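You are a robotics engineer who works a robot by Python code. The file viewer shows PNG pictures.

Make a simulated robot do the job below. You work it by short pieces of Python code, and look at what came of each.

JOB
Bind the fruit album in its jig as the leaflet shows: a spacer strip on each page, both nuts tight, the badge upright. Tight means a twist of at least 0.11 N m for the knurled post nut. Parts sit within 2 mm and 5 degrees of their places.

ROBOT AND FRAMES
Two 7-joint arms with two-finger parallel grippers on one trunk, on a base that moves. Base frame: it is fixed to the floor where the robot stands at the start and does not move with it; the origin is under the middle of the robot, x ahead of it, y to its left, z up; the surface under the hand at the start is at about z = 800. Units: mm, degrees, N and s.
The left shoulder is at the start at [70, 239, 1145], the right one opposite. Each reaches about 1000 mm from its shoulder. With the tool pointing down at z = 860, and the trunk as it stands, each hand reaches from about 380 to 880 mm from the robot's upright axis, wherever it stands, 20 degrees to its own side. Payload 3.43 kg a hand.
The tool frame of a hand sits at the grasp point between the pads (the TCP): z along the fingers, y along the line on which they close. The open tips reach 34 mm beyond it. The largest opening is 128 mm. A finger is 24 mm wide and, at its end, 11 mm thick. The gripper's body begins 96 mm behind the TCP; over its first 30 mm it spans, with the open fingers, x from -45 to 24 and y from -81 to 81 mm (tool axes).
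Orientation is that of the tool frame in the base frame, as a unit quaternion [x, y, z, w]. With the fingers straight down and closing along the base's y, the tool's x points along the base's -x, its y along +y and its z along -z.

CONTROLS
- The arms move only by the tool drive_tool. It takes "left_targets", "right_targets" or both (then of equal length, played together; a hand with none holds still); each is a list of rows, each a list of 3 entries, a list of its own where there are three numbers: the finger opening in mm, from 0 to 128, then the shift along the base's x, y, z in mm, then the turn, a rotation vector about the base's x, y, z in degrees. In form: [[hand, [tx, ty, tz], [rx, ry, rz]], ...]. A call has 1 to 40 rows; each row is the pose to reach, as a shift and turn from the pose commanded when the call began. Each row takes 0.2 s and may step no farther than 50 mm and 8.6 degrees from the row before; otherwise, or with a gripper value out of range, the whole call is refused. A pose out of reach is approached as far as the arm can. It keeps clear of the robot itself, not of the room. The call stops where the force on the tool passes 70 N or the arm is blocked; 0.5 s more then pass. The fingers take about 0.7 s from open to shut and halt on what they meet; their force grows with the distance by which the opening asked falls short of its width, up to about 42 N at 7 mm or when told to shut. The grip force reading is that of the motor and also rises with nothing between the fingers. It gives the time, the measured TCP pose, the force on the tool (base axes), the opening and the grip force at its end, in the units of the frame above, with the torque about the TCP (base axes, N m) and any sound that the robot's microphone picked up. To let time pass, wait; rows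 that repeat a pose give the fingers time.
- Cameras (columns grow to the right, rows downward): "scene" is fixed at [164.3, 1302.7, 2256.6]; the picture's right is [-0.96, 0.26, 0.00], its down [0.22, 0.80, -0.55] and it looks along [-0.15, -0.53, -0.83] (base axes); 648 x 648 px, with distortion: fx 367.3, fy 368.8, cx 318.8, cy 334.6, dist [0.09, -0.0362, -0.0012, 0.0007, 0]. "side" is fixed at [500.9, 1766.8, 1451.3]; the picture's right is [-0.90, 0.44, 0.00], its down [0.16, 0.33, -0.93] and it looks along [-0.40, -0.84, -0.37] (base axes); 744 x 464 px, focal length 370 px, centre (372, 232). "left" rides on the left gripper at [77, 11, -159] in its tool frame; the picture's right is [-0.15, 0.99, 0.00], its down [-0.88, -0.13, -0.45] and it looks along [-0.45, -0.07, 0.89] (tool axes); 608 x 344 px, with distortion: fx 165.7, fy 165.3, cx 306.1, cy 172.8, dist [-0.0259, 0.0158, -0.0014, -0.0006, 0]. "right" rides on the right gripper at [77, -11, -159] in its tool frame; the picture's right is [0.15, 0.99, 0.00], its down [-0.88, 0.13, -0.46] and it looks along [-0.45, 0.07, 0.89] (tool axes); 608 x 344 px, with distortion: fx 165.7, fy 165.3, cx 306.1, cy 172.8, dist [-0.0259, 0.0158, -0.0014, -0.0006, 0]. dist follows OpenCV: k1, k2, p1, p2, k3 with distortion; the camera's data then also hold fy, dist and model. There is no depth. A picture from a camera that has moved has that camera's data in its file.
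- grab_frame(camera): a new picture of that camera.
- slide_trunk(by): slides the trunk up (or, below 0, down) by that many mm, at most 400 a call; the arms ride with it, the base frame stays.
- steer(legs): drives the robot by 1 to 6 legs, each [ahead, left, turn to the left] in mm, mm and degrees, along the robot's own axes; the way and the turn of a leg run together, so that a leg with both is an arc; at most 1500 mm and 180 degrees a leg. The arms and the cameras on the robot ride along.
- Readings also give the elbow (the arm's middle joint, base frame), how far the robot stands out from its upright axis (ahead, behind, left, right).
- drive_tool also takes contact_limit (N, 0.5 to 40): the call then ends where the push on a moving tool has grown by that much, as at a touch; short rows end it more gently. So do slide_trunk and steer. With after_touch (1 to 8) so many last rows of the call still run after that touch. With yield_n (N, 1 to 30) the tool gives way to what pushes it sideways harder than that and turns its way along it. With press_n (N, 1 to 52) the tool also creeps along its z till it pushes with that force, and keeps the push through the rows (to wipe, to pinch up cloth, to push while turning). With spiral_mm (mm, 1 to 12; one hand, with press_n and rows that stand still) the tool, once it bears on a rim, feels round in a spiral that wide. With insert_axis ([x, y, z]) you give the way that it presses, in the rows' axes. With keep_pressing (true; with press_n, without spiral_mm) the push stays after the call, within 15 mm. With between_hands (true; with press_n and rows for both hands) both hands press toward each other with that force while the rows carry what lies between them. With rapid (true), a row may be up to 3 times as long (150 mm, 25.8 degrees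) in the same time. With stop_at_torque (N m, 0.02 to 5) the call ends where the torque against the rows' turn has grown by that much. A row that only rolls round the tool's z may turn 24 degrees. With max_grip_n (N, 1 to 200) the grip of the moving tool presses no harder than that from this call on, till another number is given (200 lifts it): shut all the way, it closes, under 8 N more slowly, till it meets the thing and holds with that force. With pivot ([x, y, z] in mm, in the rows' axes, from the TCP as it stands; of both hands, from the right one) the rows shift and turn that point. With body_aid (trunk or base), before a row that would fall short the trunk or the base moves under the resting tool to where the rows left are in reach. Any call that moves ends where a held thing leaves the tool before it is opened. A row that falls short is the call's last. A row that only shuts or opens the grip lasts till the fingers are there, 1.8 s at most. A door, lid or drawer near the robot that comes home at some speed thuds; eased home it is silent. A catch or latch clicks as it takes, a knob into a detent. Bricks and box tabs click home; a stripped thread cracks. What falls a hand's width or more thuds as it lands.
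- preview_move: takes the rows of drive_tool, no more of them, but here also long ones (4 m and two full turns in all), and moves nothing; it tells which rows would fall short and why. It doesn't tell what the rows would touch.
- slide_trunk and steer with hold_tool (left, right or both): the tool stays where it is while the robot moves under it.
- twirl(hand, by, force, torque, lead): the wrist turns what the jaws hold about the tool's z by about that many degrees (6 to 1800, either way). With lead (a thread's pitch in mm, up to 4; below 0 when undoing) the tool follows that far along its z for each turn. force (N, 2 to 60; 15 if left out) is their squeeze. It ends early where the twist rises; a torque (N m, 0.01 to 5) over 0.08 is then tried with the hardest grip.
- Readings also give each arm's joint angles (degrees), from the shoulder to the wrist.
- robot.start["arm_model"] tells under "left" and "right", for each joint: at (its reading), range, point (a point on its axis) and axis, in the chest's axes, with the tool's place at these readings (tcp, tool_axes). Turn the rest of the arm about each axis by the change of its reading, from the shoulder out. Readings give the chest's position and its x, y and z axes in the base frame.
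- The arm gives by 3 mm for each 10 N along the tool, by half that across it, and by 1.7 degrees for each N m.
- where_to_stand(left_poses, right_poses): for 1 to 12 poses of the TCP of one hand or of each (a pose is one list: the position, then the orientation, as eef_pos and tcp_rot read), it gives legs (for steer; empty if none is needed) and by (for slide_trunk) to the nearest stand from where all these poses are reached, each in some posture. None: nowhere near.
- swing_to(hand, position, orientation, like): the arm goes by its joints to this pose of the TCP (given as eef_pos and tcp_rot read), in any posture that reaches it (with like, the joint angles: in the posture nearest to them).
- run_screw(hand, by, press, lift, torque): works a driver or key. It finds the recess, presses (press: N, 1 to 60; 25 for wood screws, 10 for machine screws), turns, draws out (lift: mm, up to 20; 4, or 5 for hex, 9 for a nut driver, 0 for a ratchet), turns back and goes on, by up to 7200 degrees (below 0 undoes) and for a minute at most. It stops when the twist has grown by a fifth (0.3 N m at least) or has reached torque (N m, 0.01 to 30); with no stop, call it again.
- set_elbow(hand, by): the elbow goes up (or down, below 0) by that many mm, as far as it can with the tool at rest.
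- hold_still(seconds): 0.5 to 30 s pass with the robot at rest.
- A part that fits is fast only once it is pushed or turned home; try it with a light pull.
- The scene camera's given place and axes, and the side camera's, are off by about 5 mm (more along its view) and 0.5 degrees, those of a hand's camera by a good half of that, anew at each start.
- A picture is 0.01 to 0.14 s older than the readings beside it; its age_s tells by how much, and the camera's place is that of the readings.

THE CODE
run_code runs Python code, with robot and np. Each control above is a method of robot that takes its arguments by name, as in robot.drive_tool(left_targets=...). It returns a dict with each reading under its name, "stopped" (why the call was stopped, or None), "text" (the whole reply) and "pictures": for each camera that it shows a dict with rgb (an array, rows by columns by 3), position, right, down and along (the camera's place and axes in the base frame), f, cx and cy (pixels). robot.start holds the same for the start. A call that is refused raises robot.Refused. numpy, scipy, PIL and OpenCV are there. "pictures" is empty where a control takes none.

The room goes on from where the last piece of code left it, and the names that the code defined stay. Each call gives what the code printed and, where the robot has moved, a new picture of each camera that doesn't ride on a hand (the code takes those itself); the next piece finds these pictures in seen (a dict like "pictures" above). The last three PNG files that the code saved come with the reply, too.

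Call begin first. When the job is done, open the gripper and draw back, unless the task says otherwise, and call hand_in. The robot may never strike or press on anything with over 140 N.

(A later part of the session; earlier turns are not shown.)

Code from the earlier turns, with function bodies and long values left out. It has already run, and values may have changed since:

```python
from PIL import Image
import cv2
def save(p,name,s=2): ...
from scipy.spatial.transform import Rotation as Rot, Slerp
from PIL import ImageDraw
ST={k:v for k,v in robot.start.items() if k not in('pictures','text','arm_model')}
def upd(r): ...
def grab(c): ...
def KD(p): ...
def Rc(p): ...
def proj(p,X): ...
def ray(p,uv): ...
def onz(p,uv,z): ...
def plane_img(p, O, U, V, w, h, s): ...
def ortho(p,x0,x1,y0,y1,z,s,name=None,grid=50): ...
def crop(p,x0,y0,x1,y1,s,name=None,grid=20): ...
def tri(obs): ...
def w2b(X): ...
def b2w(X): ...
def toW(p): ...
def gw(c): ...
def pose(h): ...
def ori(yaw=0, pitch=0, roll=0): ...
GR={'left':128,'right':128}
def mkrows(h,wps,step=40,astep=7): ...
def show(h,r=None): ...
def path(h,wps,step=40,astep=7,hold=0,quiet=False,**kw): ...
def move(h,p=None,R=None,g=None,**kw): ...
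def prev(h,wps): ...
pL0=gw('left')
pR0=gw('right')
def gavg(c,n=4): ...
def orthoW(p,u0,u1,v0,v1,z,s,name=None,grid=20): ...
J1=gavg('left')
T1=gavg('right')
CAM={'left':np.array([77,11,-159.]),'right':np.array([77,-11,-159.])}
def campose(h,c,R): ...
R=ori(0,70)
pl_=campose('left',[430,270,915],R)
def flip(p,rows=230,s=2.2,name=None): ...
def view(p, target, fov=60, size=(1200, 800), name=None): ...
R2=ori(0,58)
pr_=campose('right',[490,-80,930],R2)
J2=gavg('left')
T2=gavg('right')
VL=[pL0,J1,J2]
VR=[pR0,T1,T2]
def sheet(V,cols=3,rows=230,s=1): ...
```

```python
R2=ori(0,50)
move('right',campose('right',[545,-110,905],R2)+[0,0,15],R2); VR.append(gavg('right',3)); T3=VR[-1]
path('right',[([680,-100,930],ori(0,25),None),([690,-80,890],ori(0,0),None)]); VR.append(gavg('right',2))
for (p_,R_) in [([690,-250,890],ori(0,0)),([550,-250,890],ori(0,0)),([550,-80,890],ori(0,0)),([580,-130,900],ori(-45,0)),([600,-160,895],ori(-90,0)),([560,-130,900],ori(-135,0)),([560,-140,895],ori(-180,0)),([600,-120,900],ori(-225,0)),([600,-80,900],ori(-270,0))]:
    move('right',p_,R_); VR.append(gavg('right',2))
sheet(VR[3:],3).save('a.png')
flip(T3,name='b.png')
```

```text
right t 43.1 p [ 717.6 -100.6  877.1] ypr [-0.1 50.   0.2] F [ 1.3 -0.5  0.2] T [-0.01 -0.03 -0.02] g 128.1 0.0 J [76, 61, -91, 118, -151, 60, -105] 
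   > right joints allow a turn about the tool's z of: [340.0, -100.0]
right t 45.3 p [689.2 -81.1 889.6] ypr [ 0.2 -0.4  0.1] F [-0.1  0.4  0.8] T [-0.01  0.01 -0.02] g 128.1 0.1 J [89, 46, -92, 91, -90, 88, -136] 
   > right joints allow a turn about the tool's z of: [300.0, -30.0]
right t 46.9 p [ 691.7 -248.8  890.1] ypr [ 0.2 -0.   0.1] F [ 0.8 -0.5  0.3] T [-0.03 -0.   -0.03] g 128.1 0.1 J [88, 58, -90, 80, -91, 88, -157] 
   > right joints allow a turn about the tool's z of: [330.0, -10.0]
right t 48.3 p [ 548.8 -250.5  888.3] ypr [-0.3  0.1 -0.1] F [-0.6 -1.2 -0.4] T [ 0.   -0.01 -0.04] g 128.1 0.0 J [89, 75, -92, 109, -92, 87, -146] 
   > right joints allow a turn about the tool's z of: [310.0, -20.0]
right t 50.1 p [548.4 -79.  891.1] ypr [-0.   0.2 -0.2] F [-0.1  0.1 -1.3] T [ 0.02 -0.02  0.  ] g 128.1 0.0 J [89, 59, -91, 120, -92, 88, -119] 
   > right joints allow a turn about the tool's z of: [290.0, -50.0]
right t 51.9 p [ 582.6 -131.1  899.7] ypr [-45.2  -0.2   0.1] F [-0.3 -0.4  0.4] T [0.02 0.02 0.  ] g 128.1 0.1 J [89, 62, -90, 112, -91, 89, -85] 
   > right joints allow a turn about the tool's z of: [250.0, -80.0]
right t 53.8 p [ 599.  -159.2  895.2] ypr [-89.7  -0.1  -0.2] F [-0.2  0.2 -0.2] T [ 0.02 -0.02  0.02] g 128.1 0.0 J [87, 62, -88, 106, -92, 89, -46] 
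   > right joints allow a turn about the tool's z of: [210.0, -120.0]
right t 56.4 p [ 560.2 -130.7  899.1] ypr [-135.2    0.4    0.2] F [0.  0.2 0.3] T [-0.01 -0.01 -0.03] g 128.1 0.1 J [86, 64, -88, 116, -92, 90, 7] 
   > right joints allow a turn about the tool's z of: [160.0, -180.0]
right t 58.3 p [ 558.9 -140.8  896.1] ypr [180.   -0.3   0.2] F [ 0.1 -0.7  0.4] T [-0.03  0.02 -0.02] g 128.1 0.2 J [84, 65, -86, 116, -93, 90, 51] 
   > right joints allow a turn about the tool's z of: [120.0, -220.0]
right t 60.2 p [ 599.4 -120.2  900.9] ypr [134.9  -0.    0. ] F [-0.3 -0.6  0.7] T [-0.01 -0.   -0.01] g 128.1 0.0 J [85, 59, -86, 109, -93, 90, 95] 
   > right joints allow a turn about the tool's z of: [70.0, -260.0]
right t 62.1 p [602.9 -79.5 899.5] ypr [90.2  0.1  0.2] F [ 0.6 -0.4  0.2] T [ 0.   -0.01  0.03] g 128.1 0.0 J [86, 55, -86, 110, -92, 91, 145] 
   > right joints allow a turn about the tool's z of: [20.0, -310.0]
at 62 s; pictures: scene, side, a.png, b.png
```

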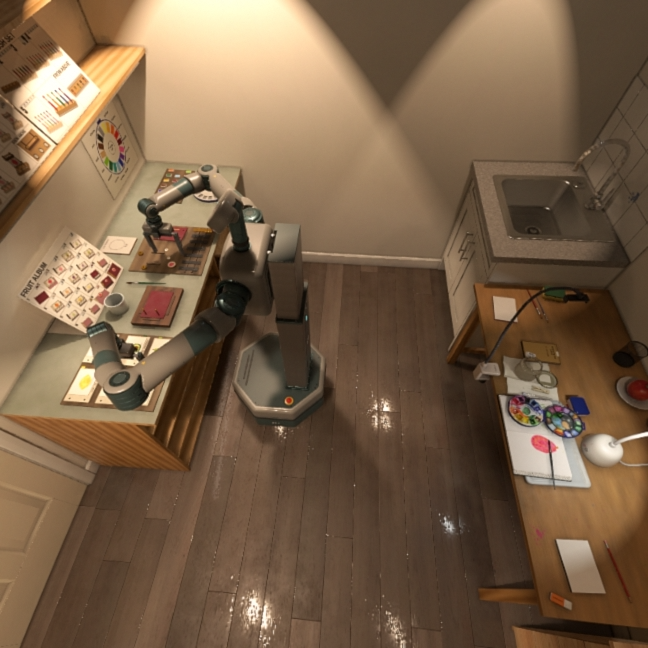

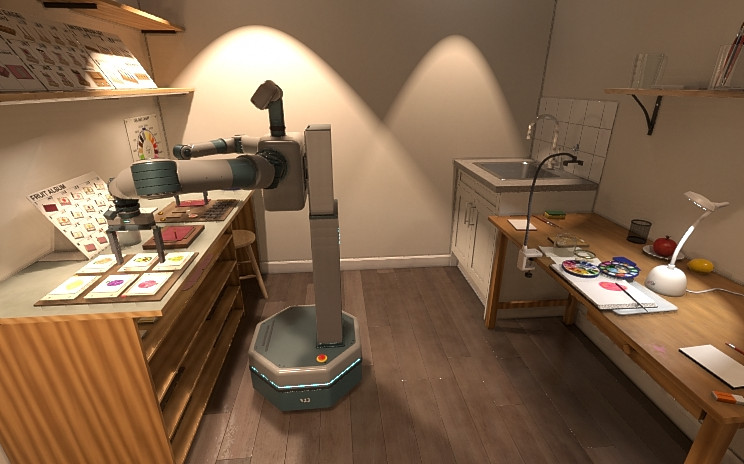

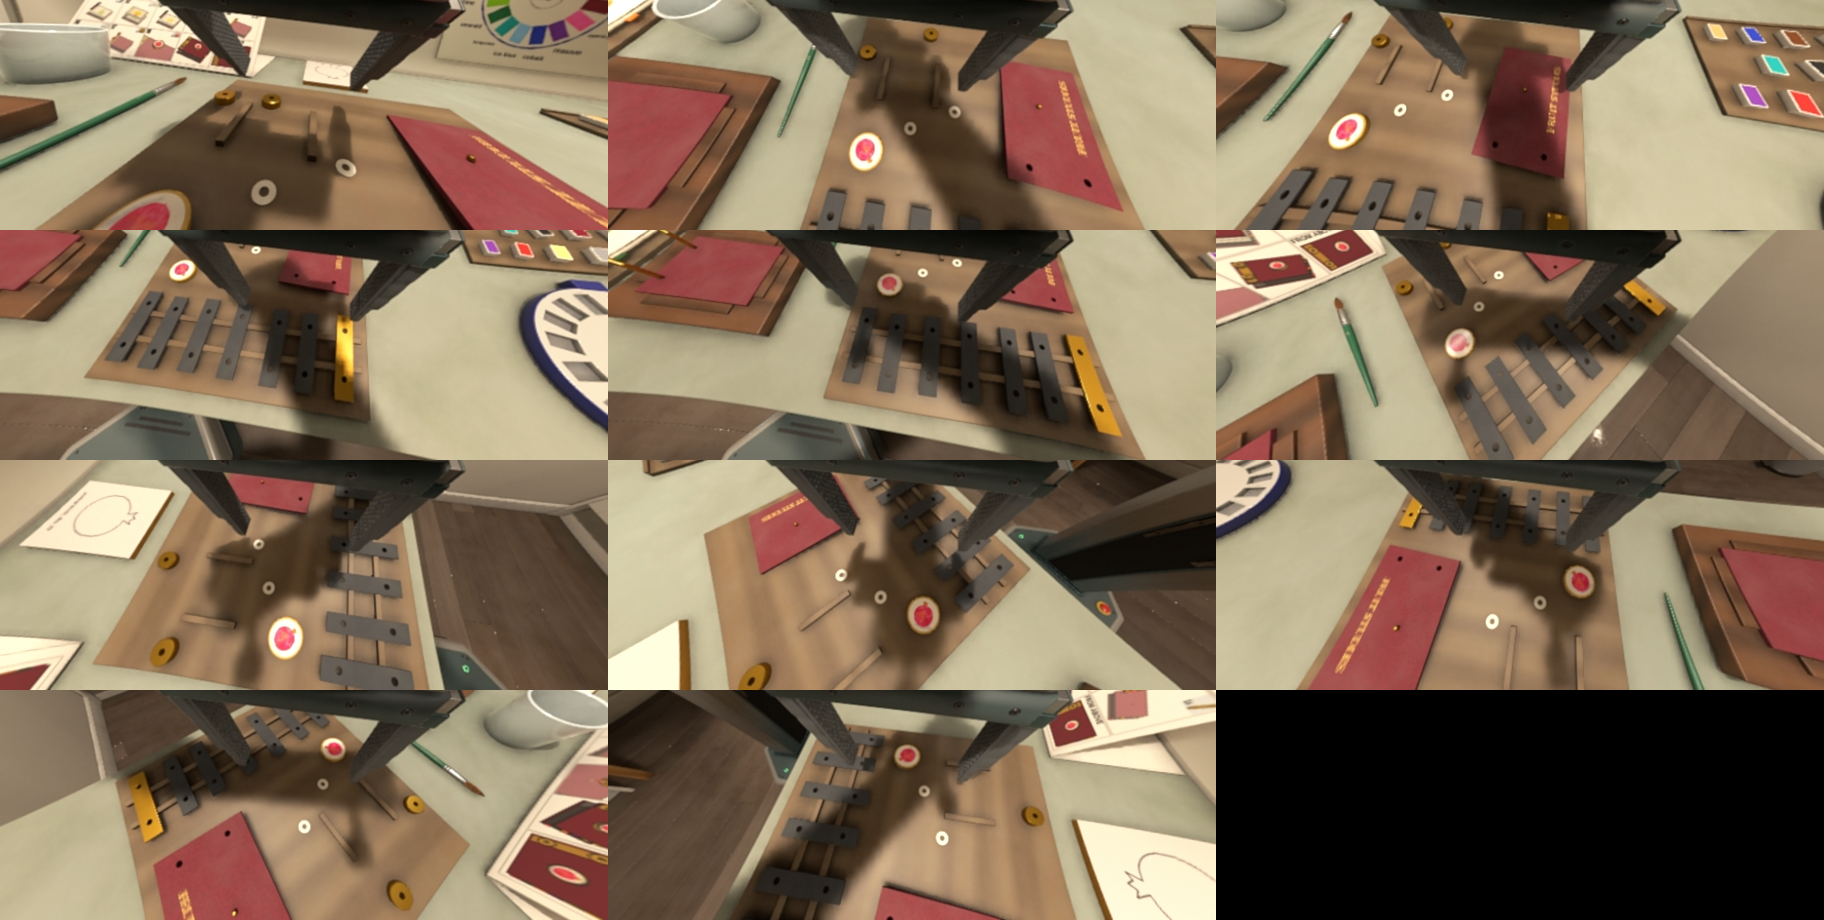

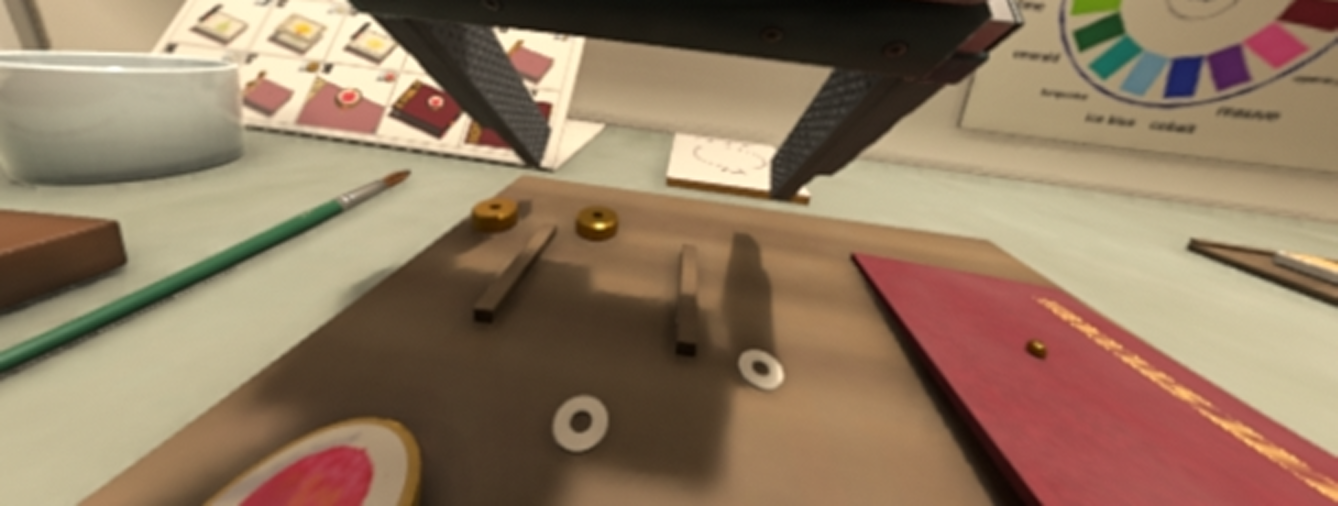

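```python
from scipy.optimize import least_squares
from scipy import ndimage as ndi
CAL={'left':np.zeros(6),'right':np.zeros(6)}
def cal(p,c=None):
    # apply mount correction (tool-frame shift mm, rotvec deg)
    c=CAL[p['hand']] if c is None else c
    q=dict(p); R=p['R']
    q['position']=p['position']+R.apply(c[:3])
    dR=Rot.from_rotvec(R.apply(np.radians(c[3:6])))
    M=dR.apply(Rc(p))
    q['right'],q['down'],q['along']=M
    return q
def patch(p,X,half,s=4,U=(0,-1,0),V=(-1,0,0)):
    U=np.array(U,float);V=np.array(V,float)
    O=np.asarray(X,float)-U*half-V*half
    return plane_img(p,O,U,V,2*half+1.0/s,2*half+1.0/s,s)
def templ(kind,r,s,blur=1.0):
    if kind=='hole': Ro=r+3.5
    elif kind=='ring': Ro=r[1]+3
    elif kind=='disc': Ro=r+3.5
    n=int(Ro*s); yy,xx=np.mgrid[-n:n+1,-n:n+1]/s; rr=np.hypot(xx,yy)
    if kind=='hole': t=(rr>r)*1.
    elif kind=='disc': t=(rr<r)*1.
    else: t=((rr>r[0])&(rr<r[1]))*1.
    return ndi.gaussian_filter(t,blur*s,mode='nearest').astype(np.float32),(rr<=Ro).astype(np.float32),n
def find(p,X,kind='hole',r=3.5,search=5,s=4,U=(0,-1,0),V=(-1,0,0),ch=None,lin=True):
    t,m,n=templ(kind,r,s); half=n/s+search
    uv=proj(p,X)
    if not(8<uv[0]<600 and 8<uv[1]<230): return None,0,None
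    im=patch(p,X,half,s,U,V).astype(np.float32)
    g=im.mean(2) if ch is None else ch(im)
    c=cv2.matchTemplate(g.astype(np.float32),t,cv2.TM_CCOEFF_NORMED,mask=m); c=np.nan_to_num(c,nan=0,posinf=0,neginf=0)
    j,i=np.unravel_index(c.argmax(),c.shape)
    if j in(0,c.shape[0]-1) or i in(0,c.shape[1]-1): return None,0,None
    dj=.5*(c[j-1,i]-c[j+1,i])/(c[j-1,i]-2*c[j,i]+c[j+1,i]);di=.5*(c[j,i-1]-c[j,i+1])/(c[j,i-1]-2*c[j,i]+c[j,i+1])
    Y=np.asarray(X,float)+np.array(U)*((i+di+n)/s-half)+np.array(V)*((j+dj+n)/s-half)
    return Y,float(c[j,i]),proj(p,Y)
FL={'or0':(778,545),'or1':(718,545),'av0':(636,545),'av1':(576,545),'pe0':(514.5,548),'pe1':(454.5,548),'po0':(530,592),'po1':(470,592),'pl0':(645,723),'pl1':(585,723),'le0':(772,723),'le1':(712,723)}
FL={k:[np.array([v[0],v[1],820.]),'hole',3.5] for k,v in FL.items()}
def observe(V,F,search,thr=0.85):
    O=[]
    for i,p in enumerate(V):
        q=cal(p)
        for k,(X,kind,r) in F.items():
            d=X-q['position']
            if np.linalg.norm(d)>400 or -d[2]/np.linalg.norm(d)<0.6: continue
            Y,sc,uv=find(q,X,kind,r,search)
            if sc>thr: O.append((i,k,uv,sc))
    return O
def bundle(V,F,O,h):
    keys=[k for k in F if sum(o[1]==k for o in O)>=3]; O=[o for o in O if o[1] in keys]
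    def res(x):
        Q={i:cal(V[i],x[:6]) for i in set(o[0] for o in O)}
        r=[proj(Q[i],x[6+3*keys.index(k):9+3*keys.index(k)])-uv for i,k,uv,sc in O]
        return np.r_[np.ravel(r),x[:3]/3*0.2,x[3:6]/0.4*0.2]
    s=least_squares(res,np.r_[CAL[h],np.ravel([F[k][0] for k in keys])],loss='soft_l1',f_scale=0.3)
    CAL[h]=s.x[:6]
    for j,k in enumerate(keys): F[k][0]=s.x[6+3*j:9+3*j]
    r=res(s.x)[:-6].reshape(-1,2)
    cov=np.linalg.inv(s.jac.T@s.jac)*np.mean(r**2)
    print(h,'n',len(O),'rms',np.sqrt(np.mean(r**2)).round(3),'cal',CAL[h],'sd',np.sqrt(np.diag(cov))[:6])
    return O,r
for se in (8,4,3):
    O=observe(VL,FL,se);OL,rl=bundle(VL,FL,O,'left')
for k,v in FL.items(): print(k,v[0],sum(o[1]==k for o in OL))
for i in range(len(VL)):
    m=[o[0]==i for o in OL]
    if any(m): print(i,sum(m),rl[m].mean(0),rl[m].std(0))
```

```text
left n 89 rms 0.38 cal [-1.74 -1.47  3.84 -0.08 -0.07 -0.11] sd [0.56 0.33 0.64 0.06 0.12 0.06]
left n 89 rms 0.38 cal [-1.74 -1.47  3.84 -0.09 -0.07 -0.11] sd [0.56 0.33 0.64 0.06 0.12 0.06]
left n 89 rms 0.38 cal [-1.74 -1.47  3.84 -0.09 -0.07 -0.11] sd [0.56 0.33 0.64 0.06 0.12 0.06]
or0 [777.87 548.48 816.78] 8
or1 [717.7  548.93 817.24] 9
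av0 [636.15 547.93 817.28] 10
av1 [576.38 548.46 817.1 ] 11
pe0 [515.67 550.74 817.03] 9
pe1 [455.51 550.93 816.72] 6
po0 [530.5  593.92 817.3 ] 9
po1 [470.54 594.97 817.53] 6
pl0 [644.95 726.73 818.05] 7
pl1 [585.46 727.5  817.69] 7
le0 [772. 723. 820.] 0
le1 [711.49 726.58 818.13] 7
3 5 [-0.02  0.11] [0.03 0.17]
4 8 [ 0.03 -0.08] [0.15 0.16]
5 6 [ 0.85 -0.04] [0.17 0.05]
6 8 [0.04 0.01] [0.09 0.15]
7 5 [0.29 0.69] [0.17 0.1 ]
8 10 [0.03 0.11] [0.1  0.13]
9 10 [-0.33 -0.34] [0.21 0.2 ]
10 8 [ 0.46 -0.27] [0.36 0.22]
11 9 [-0.21 -0.44] [0.12 0.15]
12 10 [-0.16  0.63] [0.31 0.4 ]
13 10 [-0.03  0.1 ] [0.24 0.11]
at 62 s; pictures: none, as the robot has not moved
```

```python
FR={'w0':[np.array([625,-91,811.]),'ring',(3.3,8.5)],'w1':[np.array([655,-149,811.]),'ring',(3.3,8.5)],
'c0':[np.array([605,-235,818.]),'hole',3.5],'c1':[np.array([601,-295,818.]),'hole',3.5],
'b0':[np.array([529,-312,818.]),'hole',3.5],'b1':[np.array([469,-312,818.]),'hole',3.5]}
for i,(u_,v_) in enumerate([(528,-19),(525,-64),(529,-115),(528,-166),(527,-220),(527,-264)]):
    FR['s%d0'%i]=[np.array([u_,v_,817.]),'hole',3.5];FR['s%d1'%i]=[np.array([u_-60,v_,817.]),'hole',3.5]
for se in (7,4,3):
    O=observe(VR,FR,se,0.88);OR,rr=bundle(VR,FR,O,'right')
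for k,v in FR.items(): print(k,v[0],sum(o[1]==k for o in OR))
for i in range(len(VR)):
    m=[o[0]==i for o in OR]
    if any(m): print(i,sum(m),rr[m].mean(0),rr[m].std(0))
orthoW(cal(VR[7]),430,570,-350,20,818,3.6,'a.png',20)
orthoW(cal(VR[4]),550,770,-200,20,813,5,'b.png',20)
```

```text
right n 57 rms 0.386 cal [ 0.77 -3.88 -1.13  0.17 -1.07  0.01] sd [0.84 0.86 0.95 0.16 0.14 0.07]
right n 101 rms 0.41 cal [ 0.06 -3.28 -1.88  0.2  -0.83 -0.01] sd [0.61 0.48 0.82 0.09 0.13 0.07]
right n 101 rms 0.41 cal [ 0.06 -3.28 -1.88  0.2  -0.83 -0.01] sd [0.61 0.48 0.82 0.09 0.13 0.07]
w0 [631.29 -94.18 810.62] 12
w1 [ 661.31 -152.62  811.22] 8
c0 [ 609.31 -237.24  824.33] 8
c1 [ 605.11 -296.38  825.26] 6
b0 [ 533.2  -317.82  817.93] 5
b1 [ 469. -312.  818.] 0
s00 [532.24 -22.81 817.66] 8
s01 [468. -19. 817.] 0
s10 [529.42 -67.35 817.44] 5
s11 [469.01 -67.87 816.8 ] 6
s20 [ 533.17 -118.24  817.75] 6
s21 [ 472.29 -118.89  817.34] 8
s30 [ 532.65 -169.8   818.29] 9
s31 [ 472.66 -170.25  818.31] 5
s40 [ 531.38 -224.56  817.7 ] 6
s41 [ 467. -220.  817.] 0
s50 [ 531.65 -268.58  817.55] 4
s51 [ 471.84 -269.33  817.34] 5
1 10 [0.34 0.2 ] [0.27 0.11]
2 1 [-0.94  1.54] [0. 0.]
3 1 [ 0.91 -0.19] [0. 0.]
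4 4 [0.38 0.22] [0.21 0.1 ]
5 8 [-0.1  -0.89] [0.18 0.32]
6 13 [0.   0.29] [0.25 0.22]
7 12 [-0.04 -0.2 ] [0.3  0.32]
8 8 [-0.14 -0.27] [0.12 0.21]
9 9 [-0.01  0.35] [0.25 0.37]
10 6 [ 0.37 -0.09] [0.2  0.18]
11 10 [-0.09  0.4 ] [0.12 0.25]
12 10 [-0.27 -0.59] [0.21 0.15]
13 9 [-0.02  0.02] [0.19 0.25]
at 62 s; pictures: a.png, b.png
```

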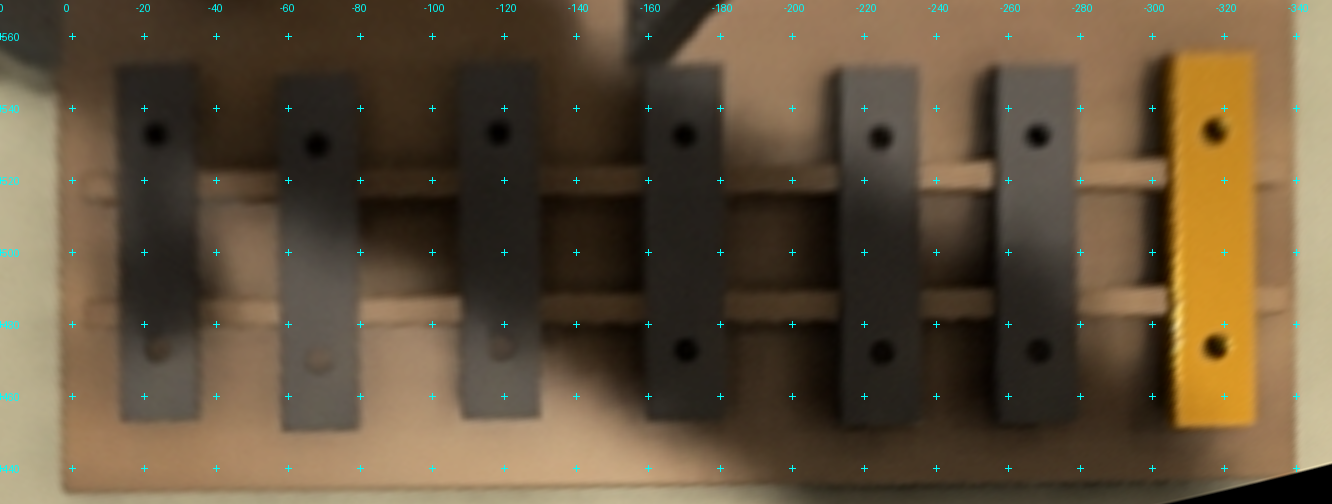

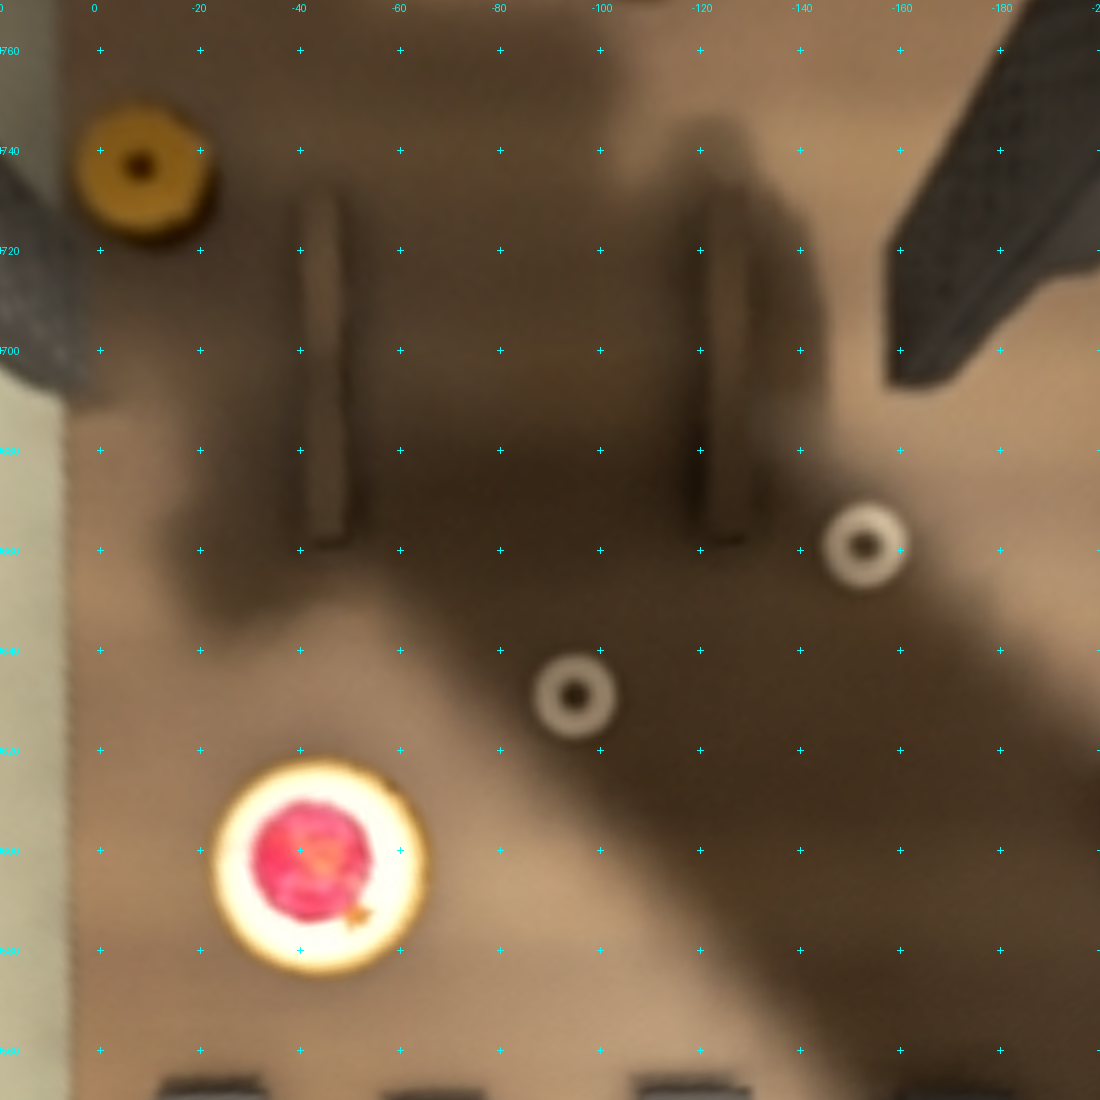

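```python
CMD={h:pose(h) for h in('left','right')}
LOG={'left':[],'right':[]}
def mkrows(h,wps,step=40,astep=7):
    p0,R0=CMD[h]; rows=[]; pp,Rp,gp=p0,R0,GR[h]
    for (p,R,g) in wps:
        p=pp if p is None else np.asarray(p,float); R=Rp if R is None else R; g=gp if g is None else g
        dr=(R*Rp.inv()).as_rotvec()
        n=max(1,int(np.ceil(np.linalg.norm(p-pp)/step-1e-6)),int(np.ceil(np.degrees(np.linalg.norm(dr))/astep-1e-6)))
        for i in range(1,n+1):
            t=i/n; q=pp+(p-pp)*t; Rq=Rot.from_rotvec(dr*t)*Rp
            rows.append([float(g),w2b(q-p0).tolist(),w2b(np.degrees((Rq*R0.inv()).as_rotvec())).tolist()])
        pp,Rp,gp=p,R,g
    return rows,(pp,Rp,gp)
def err(h):
    p,R=pose(h); return np.r_[p-CMD[h][0],np.degrees((R*CMD[h][1].inv()).as_rotvec())]
def path(h,wps,step=40,astep=7,hold=0,quiet=False,**kw):
    rows,(p,R,g)=mkrows(h,wps,step,astep)
    rows+= [rows[-1]]*hold
    r=upd(robot.drive_tool(**{h+'_targets':rows},**kw)); GR[h]=g
    if r['stopped'] or 'press_n' in kw or 'yield_n' in kw: CMD[h]=pose(h)
    else: CMD[h]=(p,R); LOG[h].append(err(h))
    if not quiet or r['stopped']: show(h,r)
    return r
def move(h,p=None,R=None,g=None,**kw): return path(h,[(p,R,g)],**kw)
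def rel(h,d,g=None,**kw): return move(h,CMD[h][0]+np.asarray(d,float),None,g,**kw)
P0=np.array([540,620,880.]);R0=ori(270)
EX=[]
for d in [(0,0,20),(20,0,0),(-20,0,0),(0,20,0),(0,-20,0),(0,0,20),(0,0,-10),(0,0,20),(3,0,0),(-3,0,0)]:
    path('left',[(P0+d,R0,None)],hold=1,quiet=True);path('left',[(P0,R0,None)],hold=1,quiet=True)
    p=gw('left'); EX.append(p)
    q=cal(EX[0]); q['rgb']=p['rgb']
    a=[find(q,FL[k][0])[0]-FL[k][0] for k in('po0','po1','pl0','pl1')]
    q=cal(p)
    b=[find(q,FL[k][0])[0]-FL[k][0] for k in('po0','po1','pl0','pl1')]
    print(d,'read-cmd',err('left'),'img(fixed pose)',np.mean(a,0)[:2],'img(read pose)',np.mean(b,0)[:2])
```

```text
(0, 0, 20) read-cmd [ 2.41  0.09 -2.    0.29  0.22 -0.27] img(fixed pose) [0.4 0. ] img(read pose) [0.4 0. ]
(20, 0, 0) read-cmd [ 2.23 -1.15 -0.7   0.38  0.15 -0.27] img(fixed pose) [0.5  1.26] img(read pose) [-0.08  0.3 ]
(-20, 0, 0) read-cmd [ 0.22  0.23  0.4   0.29  0.22 -0.27] img(fixed pose) [1.37 0.56] img(read pose) [ 0.6  -0.29]
(0, 20, 0) read-cmd [ 1.98 -1.03  0.1   0.48  0.09 -0.34] img(fixed pose) [-0.31  0.54] img(read pose) [-0.22 -0.27]
(0, -20, 0) read-cmd [ 1.39 -0.61 -1.1   0.25 -0.04 -0.43] img(fixed pose) [0.22 0.1 ] img(read pose) [ 0.89 -0.12]
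(0, 0, 20) read-cmd [ 1.23 -1.31 -0.8   0.22  0.12 -0.43] img(fixed pose) [0.01 0.62] img(read pose) [ 0.5 -0.5]
(0, 0, -10) read-cmd [ 0.22 -0.62 -1.    0.25 -0.04 -0.43] img(fixed pose) [0.97 0.51] img(read pose) [0.32 0.32]
(0, 0, 20) read-cmd [ 0.1  -0.03 -1.1   0.25 -0.04 -0.43] img(fixed pose) [1.46 0.36] img(read pose) [0.22 0.4 ]
(3, 0, 0) read-cmd [ 1.66 -0.19 -1.4   0.25 -0.04 -0.43] img(fixed pose) [ 0.25 -0.14] img(read pose) [0.38 1.03]
(-3, 0, 0) read-cmd [ 0.31 -0.59  0.3   0.22  0.12 -0.43] img(fixed pose) [0.63 0.81] img(read pose) [0.25 0.72]
at 77 s; pictures: scene, side
```

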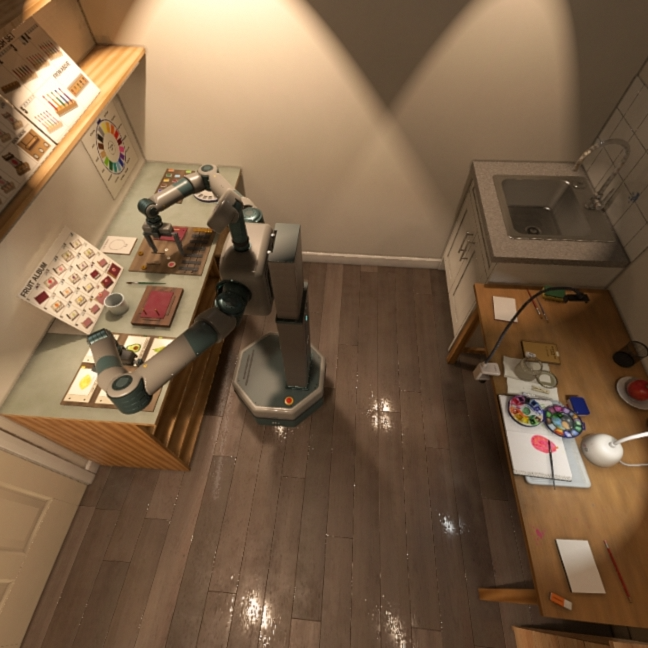

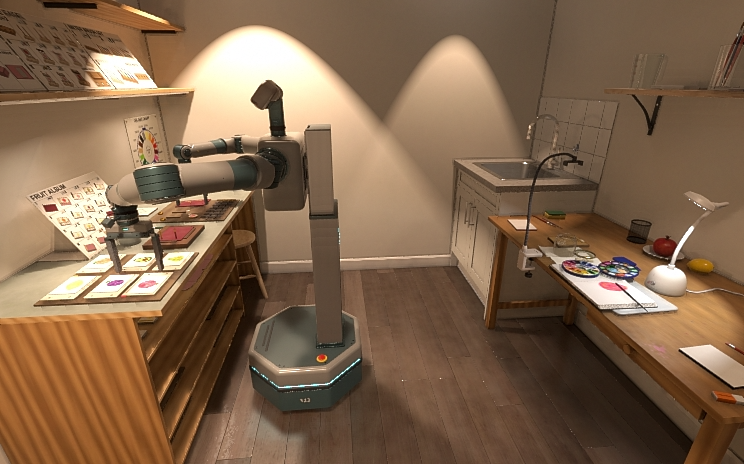

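```python
def recmd(h,n=8):
    e=np.mean(LOG[h][-n:],0); p,R=CMD[h]
    CMD[h]=(p+e[:3],Rot.from_rotvec(np.radians(e[3:]))*R); LOG[h]=[l-e for l in LOG[h]]; return e
print(recmd('left',20))
path('right',[([600,-100,930],ori(-180),None),([580,-100,930],ori(-90),None),([560,-120,930],ori(0),None)])
path('left',[([560,560,940],ori(180),None),([575,450,940],ori(90),None)],astep=8.4)
JL=[]
for p_ in [(575,450,930),(575,330,925),(575,255,925),(500,330,925),(650,340,925)]:
    move('left',p_,ori(90),hold=1); JL.append(gavg('left',2))
move('left',[575,600,950],ori(90))
JR=[]
move('right',[575,100,935],ori(0))
for p_ in [(575,180,925),(575,296,925),(640,296,925),(700,270,925),(600,360,925)]:
    move('right',p_,ori(0),hold=1); JR.append(gavg('right',2))
move('right',[575,100,935],ori(0))
print(np.mean(LOG['left'][-8:],0),np.mean(LOG['right'],0))
def tile(ims,cols):
    ims=[np.array(i) for i in ims]
    while len(ims)%cols: ims.append(np.zeros_like(ims[0]))
    return Image.fromarray(np.vstack([np.hstack(ims[i:i+cols]) for i in range(0,len(ims),cols)]))
tile([orthoW(cal(p),510,640,255,340,830,3.6) for p in JL+JR],5).save('a.png')
```

```text
[ 0.66 -0.38 -0.64  0.29  0.08 -0.36]
right t 85.6 p [ 559.6 -118.5  929.5] ypr [-0.1  0.  -0.2] F [ 1.3  0.2 -0.6] T [ 0.02 -0.   -0.01] g 128.1 0.1 J [87, 63, -84, 117, -90, 94, -126] 
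   > right joints allow a turn about the tool's z of: [290.0, -40.0]
left t 90.4 p [576.  450.3 939.9] ypr [90.1  0.4  0.3] F [-0.1 -0.7  0.6] T [-0.01 -0.    0.03] g 128.0 0.1 J [108, 43, -109, 115, -81, 79, -21] 
   > left joints allow a turn about the tool's z of: [150.0, -200.0]
left t 91.1 p [574.8 448.9 930.2] ypr [90.1  0.4  0.2] F [0.4 0.  0.4] T [ 0.03  0.01 -0.03] g 128.0 0.1 J [107, 43, -110, 116, -82, 78, -21] 
   > left joints allow a turn about the tool's z of: [150.0, -190.0]
left t 92.6 p [574.3 329.7 924.1] ypr [90.2  0.4  0.3] F [-0.3 -0.1 -0.2] T [-0.03 -0.01  0.01] g 128.0 0.0 J [105, 28, -108, 112, -82, 76, -9] 
   > left joints allow a turn about the tool's z of: [160.0, -200.0]
left t 93.7 p [575.3 254.6 925.9] ypr [90.2  0.4  0.3] F [ 1.  -0.1  0.5] T [-0.01 -0.    0.03] g 128.0 0.1 J [104, 18, -106, 106, -80, 75, -5] 
   > left joints allow a turn about the tool's z of: [160.0, -200.0]
left t 95.8 p [500.3 331.2 925.6] ypr [90.2  0.4  0.3] F [ 0.2  0.2 -0.4] T [ 0.   -0.01 -0.02] g 128.0 0.0 J [106, 29, -108, 125, -84, 74, 3] 
   > left joints allow a turn about the tool's z of: [170.0, -170.0]
left t 97.3 p [650.  339.7 925.6] ypr [90.1  0.3  0.4] F [-0.  -0.4  1.3] T [ 0.03 -0.01  0.02] g 128.0 0.0 J [102, 26, -107, 97, -80, 78, -22] 
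   > left joints allow a turn about the tool's z of: [150.0, -210.0]
left t 99.9 p [575.1 599.3 949.1] ypr [90.2  0.3  0.2] F [0.  0.  0.1] T [-0.01  0.02 -0.02] g 128.0 0.0 J [110, 60, -111, 112, -82, 83, -41] 
   > left joints allow a turn about the tool's z of: [130.0, -210.0]
right t 101.8 p [572.9 101.7 934.4] ypr [-0.4 -0.1 -0.4] F [-0.8  0.   0.4] T [ 0.01 -0.01  0.01] g 128.1 0.0 J [88, 34, -85, 114, -90, 95, -100] 
   > right joints allow a turn about the tool's z of: [270.0, -70.0]
right t 103.8 p [573.2 181.7 924. ] ypr [-0.3 -0.1 -0.4] F [-0.1  1.1 -0.2] T [ 0.02 -0.03 -0.01] g 128.1 0.0 J [89, 24, -87, 109, -90, 93, -94] 
   > right joints allow a turn about the tool's z of: [260.0, -70.0]
right t 105.0 p [573.2 295.1 924.4] ypr [-0.3 -0.1 -0.2] F [-0.3 -0.  -0.3] T [0.01 0.   0.01] g 128.1 0.0 J [89, 9, -87, 98, -91, 94, -90] 
   > right joints allow a turn about the tool's z of: [260.0, -80.0]
right t 106.0 p [637.4 295.5 924.3] ypr [-0.  -0.2 -0.4] F [ 0.1 -0.4  0.5] T [-0.02  0.03  0.  ] g 128.1 0.0 J [89, 7, -87, 85, -91, 93, -102] 
   > right joints allow a turn about the tool's z of: [270.0, -70.0]
right t 107.0 p [697.8 270.4 924.2] ypr [-0.  -0.2 -0.4] F [ 0.  -0.6  0.3] T [ 0.04 -0.02  0.  ] g 128.1 0.1 J [90, 7, -87, 74, -91, 93, -113] 
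   > right joints allow a turn about the tool's z of: [280.0, -50.0]
right t 108.5 p [597.7 359.9 924. ] ypr [-0.3  0.1 -0.5] F [ 0.3  0.4 -0.1] T [0.02 0.01 0.  ] g 128.1 0.0 J [89, 0, -87, 85, -91, 93, -94] 
   > right joints allow a turn about the tool's z of: [270.0, -70.0]
right t 110.4 p [573.  100.4 935.2] ypr [-0.3 -0.1 -0.4] F [ 0.1 -0.2 -0.9] T [-0.02 -0.02  0.01] g 128.1 0.2 J [90, 35, -86, 114, -89, 94, -100] 
   > right joints allow a turn about the tool's z of: [270.0, -70.0]
[ 0.06 -0.17  0.17  0.29  0.25  0.16] [-1.9   0.51 -0.62 -0.34  0.05 -0.2 ]
at 110 s; pictures: scene, side, a.png
```

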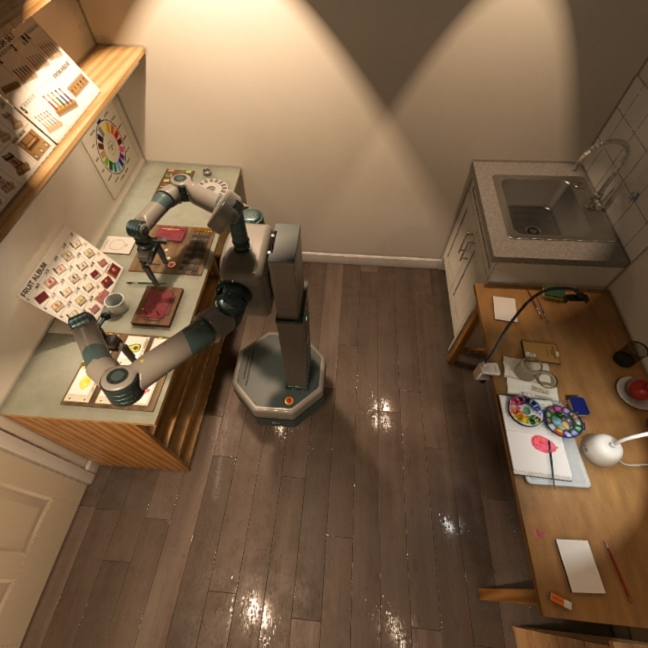

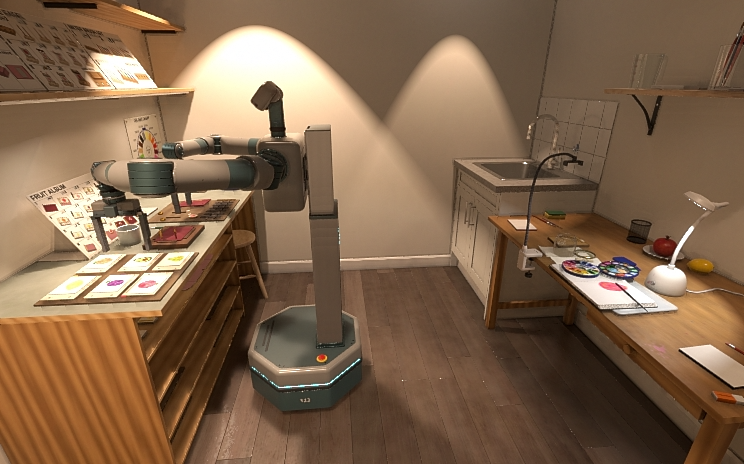

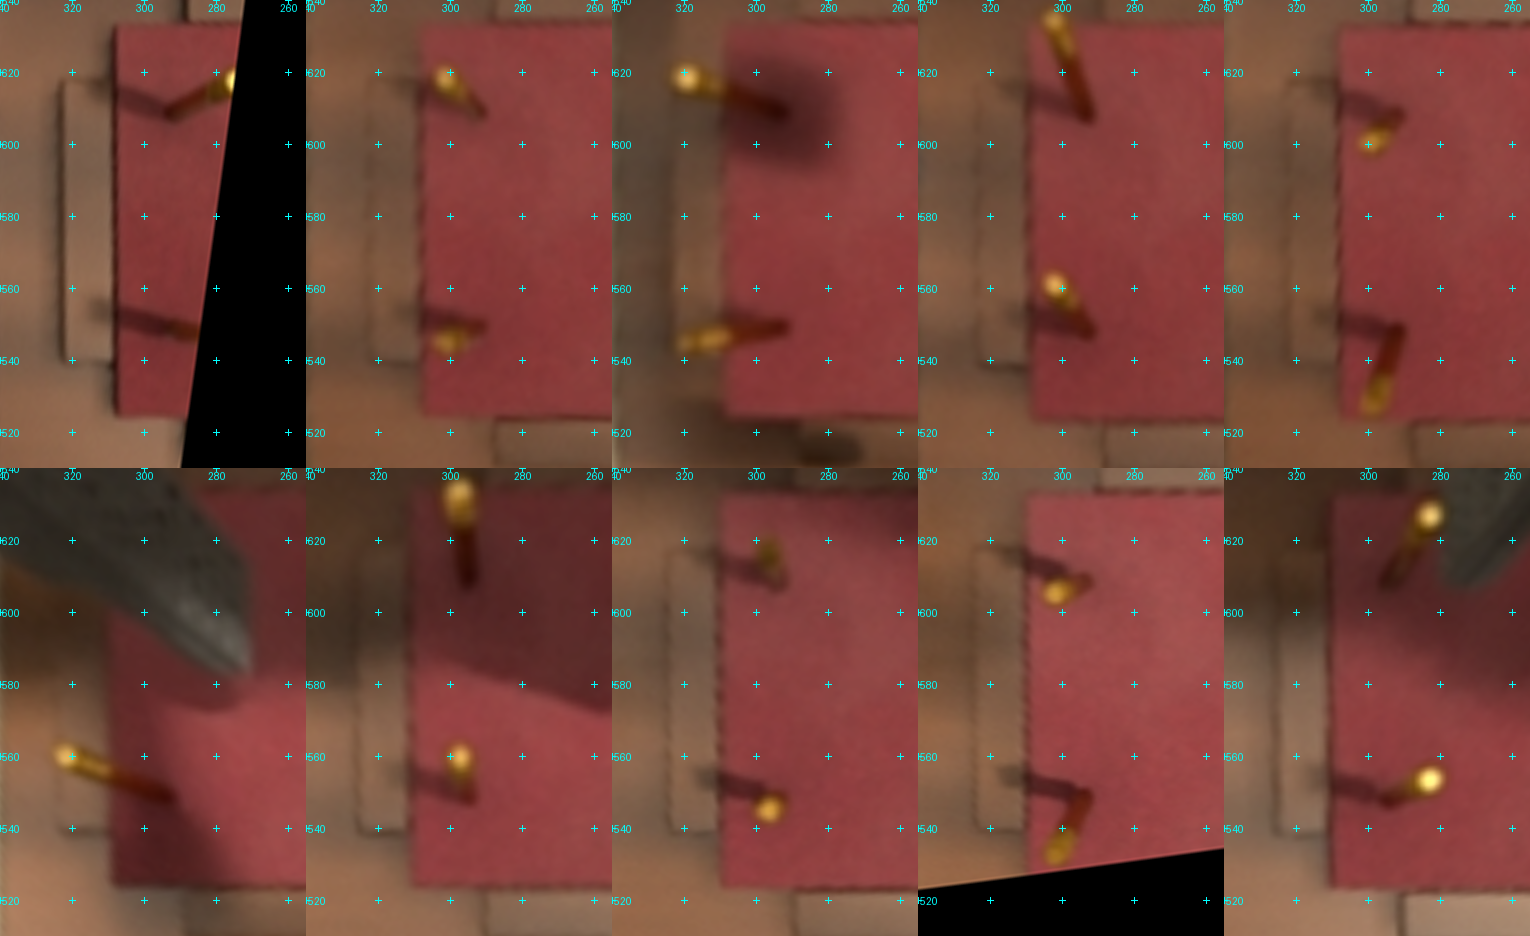

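```python
def toolcam(p):
    # calibrated camera expressed in the tool frame
    q=cal(p); Ri=p['R'].inv(); t=dict(q)
    t['position']=Ri.apply(q['position']-p['tcp'])
    t['right'],t['down'],t['along']=Ri.apply(Rc(q))
    return t
NOM={}
for h,V in(('left',VL+JL),('right',VR+JR)):
    M=np.mean([p['R'].inv().apply(Rc(p)) for p in V],0); c=np.mean([p['R'].inv().apply(p['position']-p['tcp']) for p in V],0)
    u_,s_,vt_=np.linalg.svd(M); NOM[h]=(c,u_@vt_); print(h,c,np.round(u_@vt_,4).tolist())
def fixR(p):
    c,M=NOM[p['hand']]
    p['R']=Rot.from_matrix(Rc(p).T@M); p['tcp']=p['position']-p['R'].apply(c); return p
for p in VL+VR+JL+JR+EX: fixR(p)
_gw=gw
def gw(c):
    p=_gw(c)
    return fixR(p) if c in NOM else p
ims=[]
for h,V in(('left',VL+JL),('right',VR+JR)):
    t=toolcam(V[5]); t['rgb']=np.median([p['rgb'] for p in V[3:]],0).astype(np.uint8)
    t['rgb']=(255*(t['rgb']/255)**0.6).astype(np.uint8)
    im=plane_img(t,[-40,-90,34],[0,1,0],[1,0,0],180,70,7)
    I=Image.fromarray(im);d=ImageDraw.Draw(I)
    for y in(-75,-64,64,75):
        for x in(-12,12):
            d.ellipse([(y+90)*7-2,(x+40)*7-2,(y+90)*7+2,(x+40)*7+2],fill=(0,255,255))
    ims.append(I)
tile(ims,1).save('a.png')
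```

```text
left [  77.39   10.68 -159.28] [[-0.1461, 0.9893, -0.0005], [-0.8806, -0.1303, -0.4557], [-0.4508, -0.0661, 0.8902]]
right [  76.57  -10.59 -160.11] [[0.1462, 0.9893, 0.0], [-0.8805, 0.1302, -0.4558], [-0.4509, 0.0666, 0.8901]]
at 110 s; pictures: a.png
```

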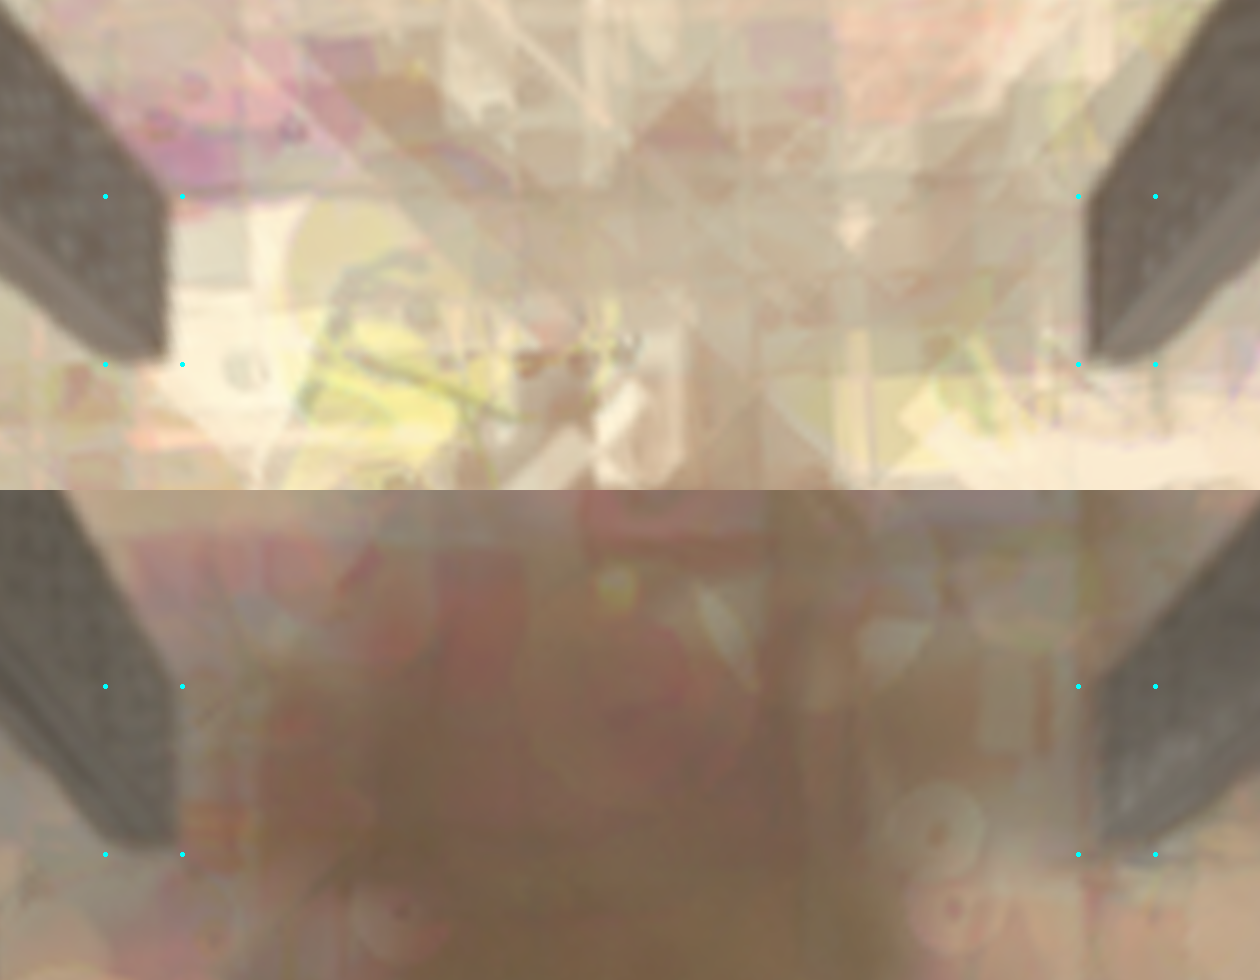

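```python
print(recmd('right',8),recmd('left',8))
def Fw(h): return b2w(ST[h+'_force'])
def touch(h,dz,lim=2.5,step=0.8,**kw):
    return rel(h,[0,0,-dz],step=step,contact_limit=lim,**kw)
move('right',[590,-140,900],ori(0),20)
move('right',[590,-140,852],ori(0),hold=2)
FG=gavg('right',2)
r=touch('right',14)
r=upd(robot.hold_still(seconds=0.6)); show('right',r)
rel('right',[0,0,10],hold=1)
t=toolcam(FG); I=Image.fromarray(plane_img(t,[-50,-50,34],[0,1,0],[1,0,0],100,100,9));d=ImageDraw.Draw(I)
for y in(-21,-10,10,21):
    for x in(-12,12): d.ellipse([(y+50)*9-2,(x+50)*9-2,(y+50)*9+2,(x+50)*9+2],fill=(0,255,255))
I.save('a.png'); flip(FG,name='b.png')
```

```text
[-1.9   0.51 -0.62 -0.34  0.05 -0.2 ] [ 0.06 -0.17  0.17  0.29  0.25  0.16]
right t 112.9 p [ 589.7 -141.2  901.4] ypr [-0.1  0.2  0. ] F [-0.2 -0.5  0.1] T [0.02 0.01 0.  ] g 19.8 0.0 J [83, 62, -84, 110, -93, 91, -132] 
   > right joints allow a turn about the tool's z of: [300.0, -40.0]
right t 113.9 p [ 591.  -141.4  853. ] ypr [-0.1  0.2  0. ] F [ 0.5 -0.4  0.2] T [0.02 0.01 0.03] g 19.8 0.0 J [79, 62, -86, 109, -97, 86, -132] 
   > right joints allow a turn about the tool's z of: [300.0, -40.0]
right t 117.8 p [ 590.7 -139.6  841.2] ypr [-0.1  0.2  0. ] F [0.5 0.1 0.1] T [ 0.01 -0.03  0.02] g 19.8 0.0 J [78, 61, -86, 109, -98, 85, -132] STOP:stopped in row 17 (right hand): the force on the tool changed by as much as was asked; the commanded pose now lies on the row's line, as far along as the tool got
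   > right joints allow a turn about the tool's z of: [300.0, -40.0]
   > stopped in row 17 (right hand): the force on the tool changed by as much as was asked; the commanded pose now lies on the row's line, as far along as the tool got
right t 118.3 p [ 590.5 -139.7  841.2] ypr [-0.1  0.2  0. ] F [-0.1 -0.3  0.9] T [ 0.   -0.01  0.03] g 19.8 0.1 J [78, 61, -86, 109, -98, 85, -132] 
right t 119.0 p [ 589.3 -140.3  850.9] ypr [-0.1  0.4 -0.1] F [ 0.5 -0.  -1. ] T [-0.   -0.02 -0.01] g 19.8 0.2 J [78, 61, -85, 109, -97, 86, -132] 
   > right joints allow a turn about the tool's z of: [300.0, -40.0]
at 119 s; pictures: scene, side, a.png, b.png
```

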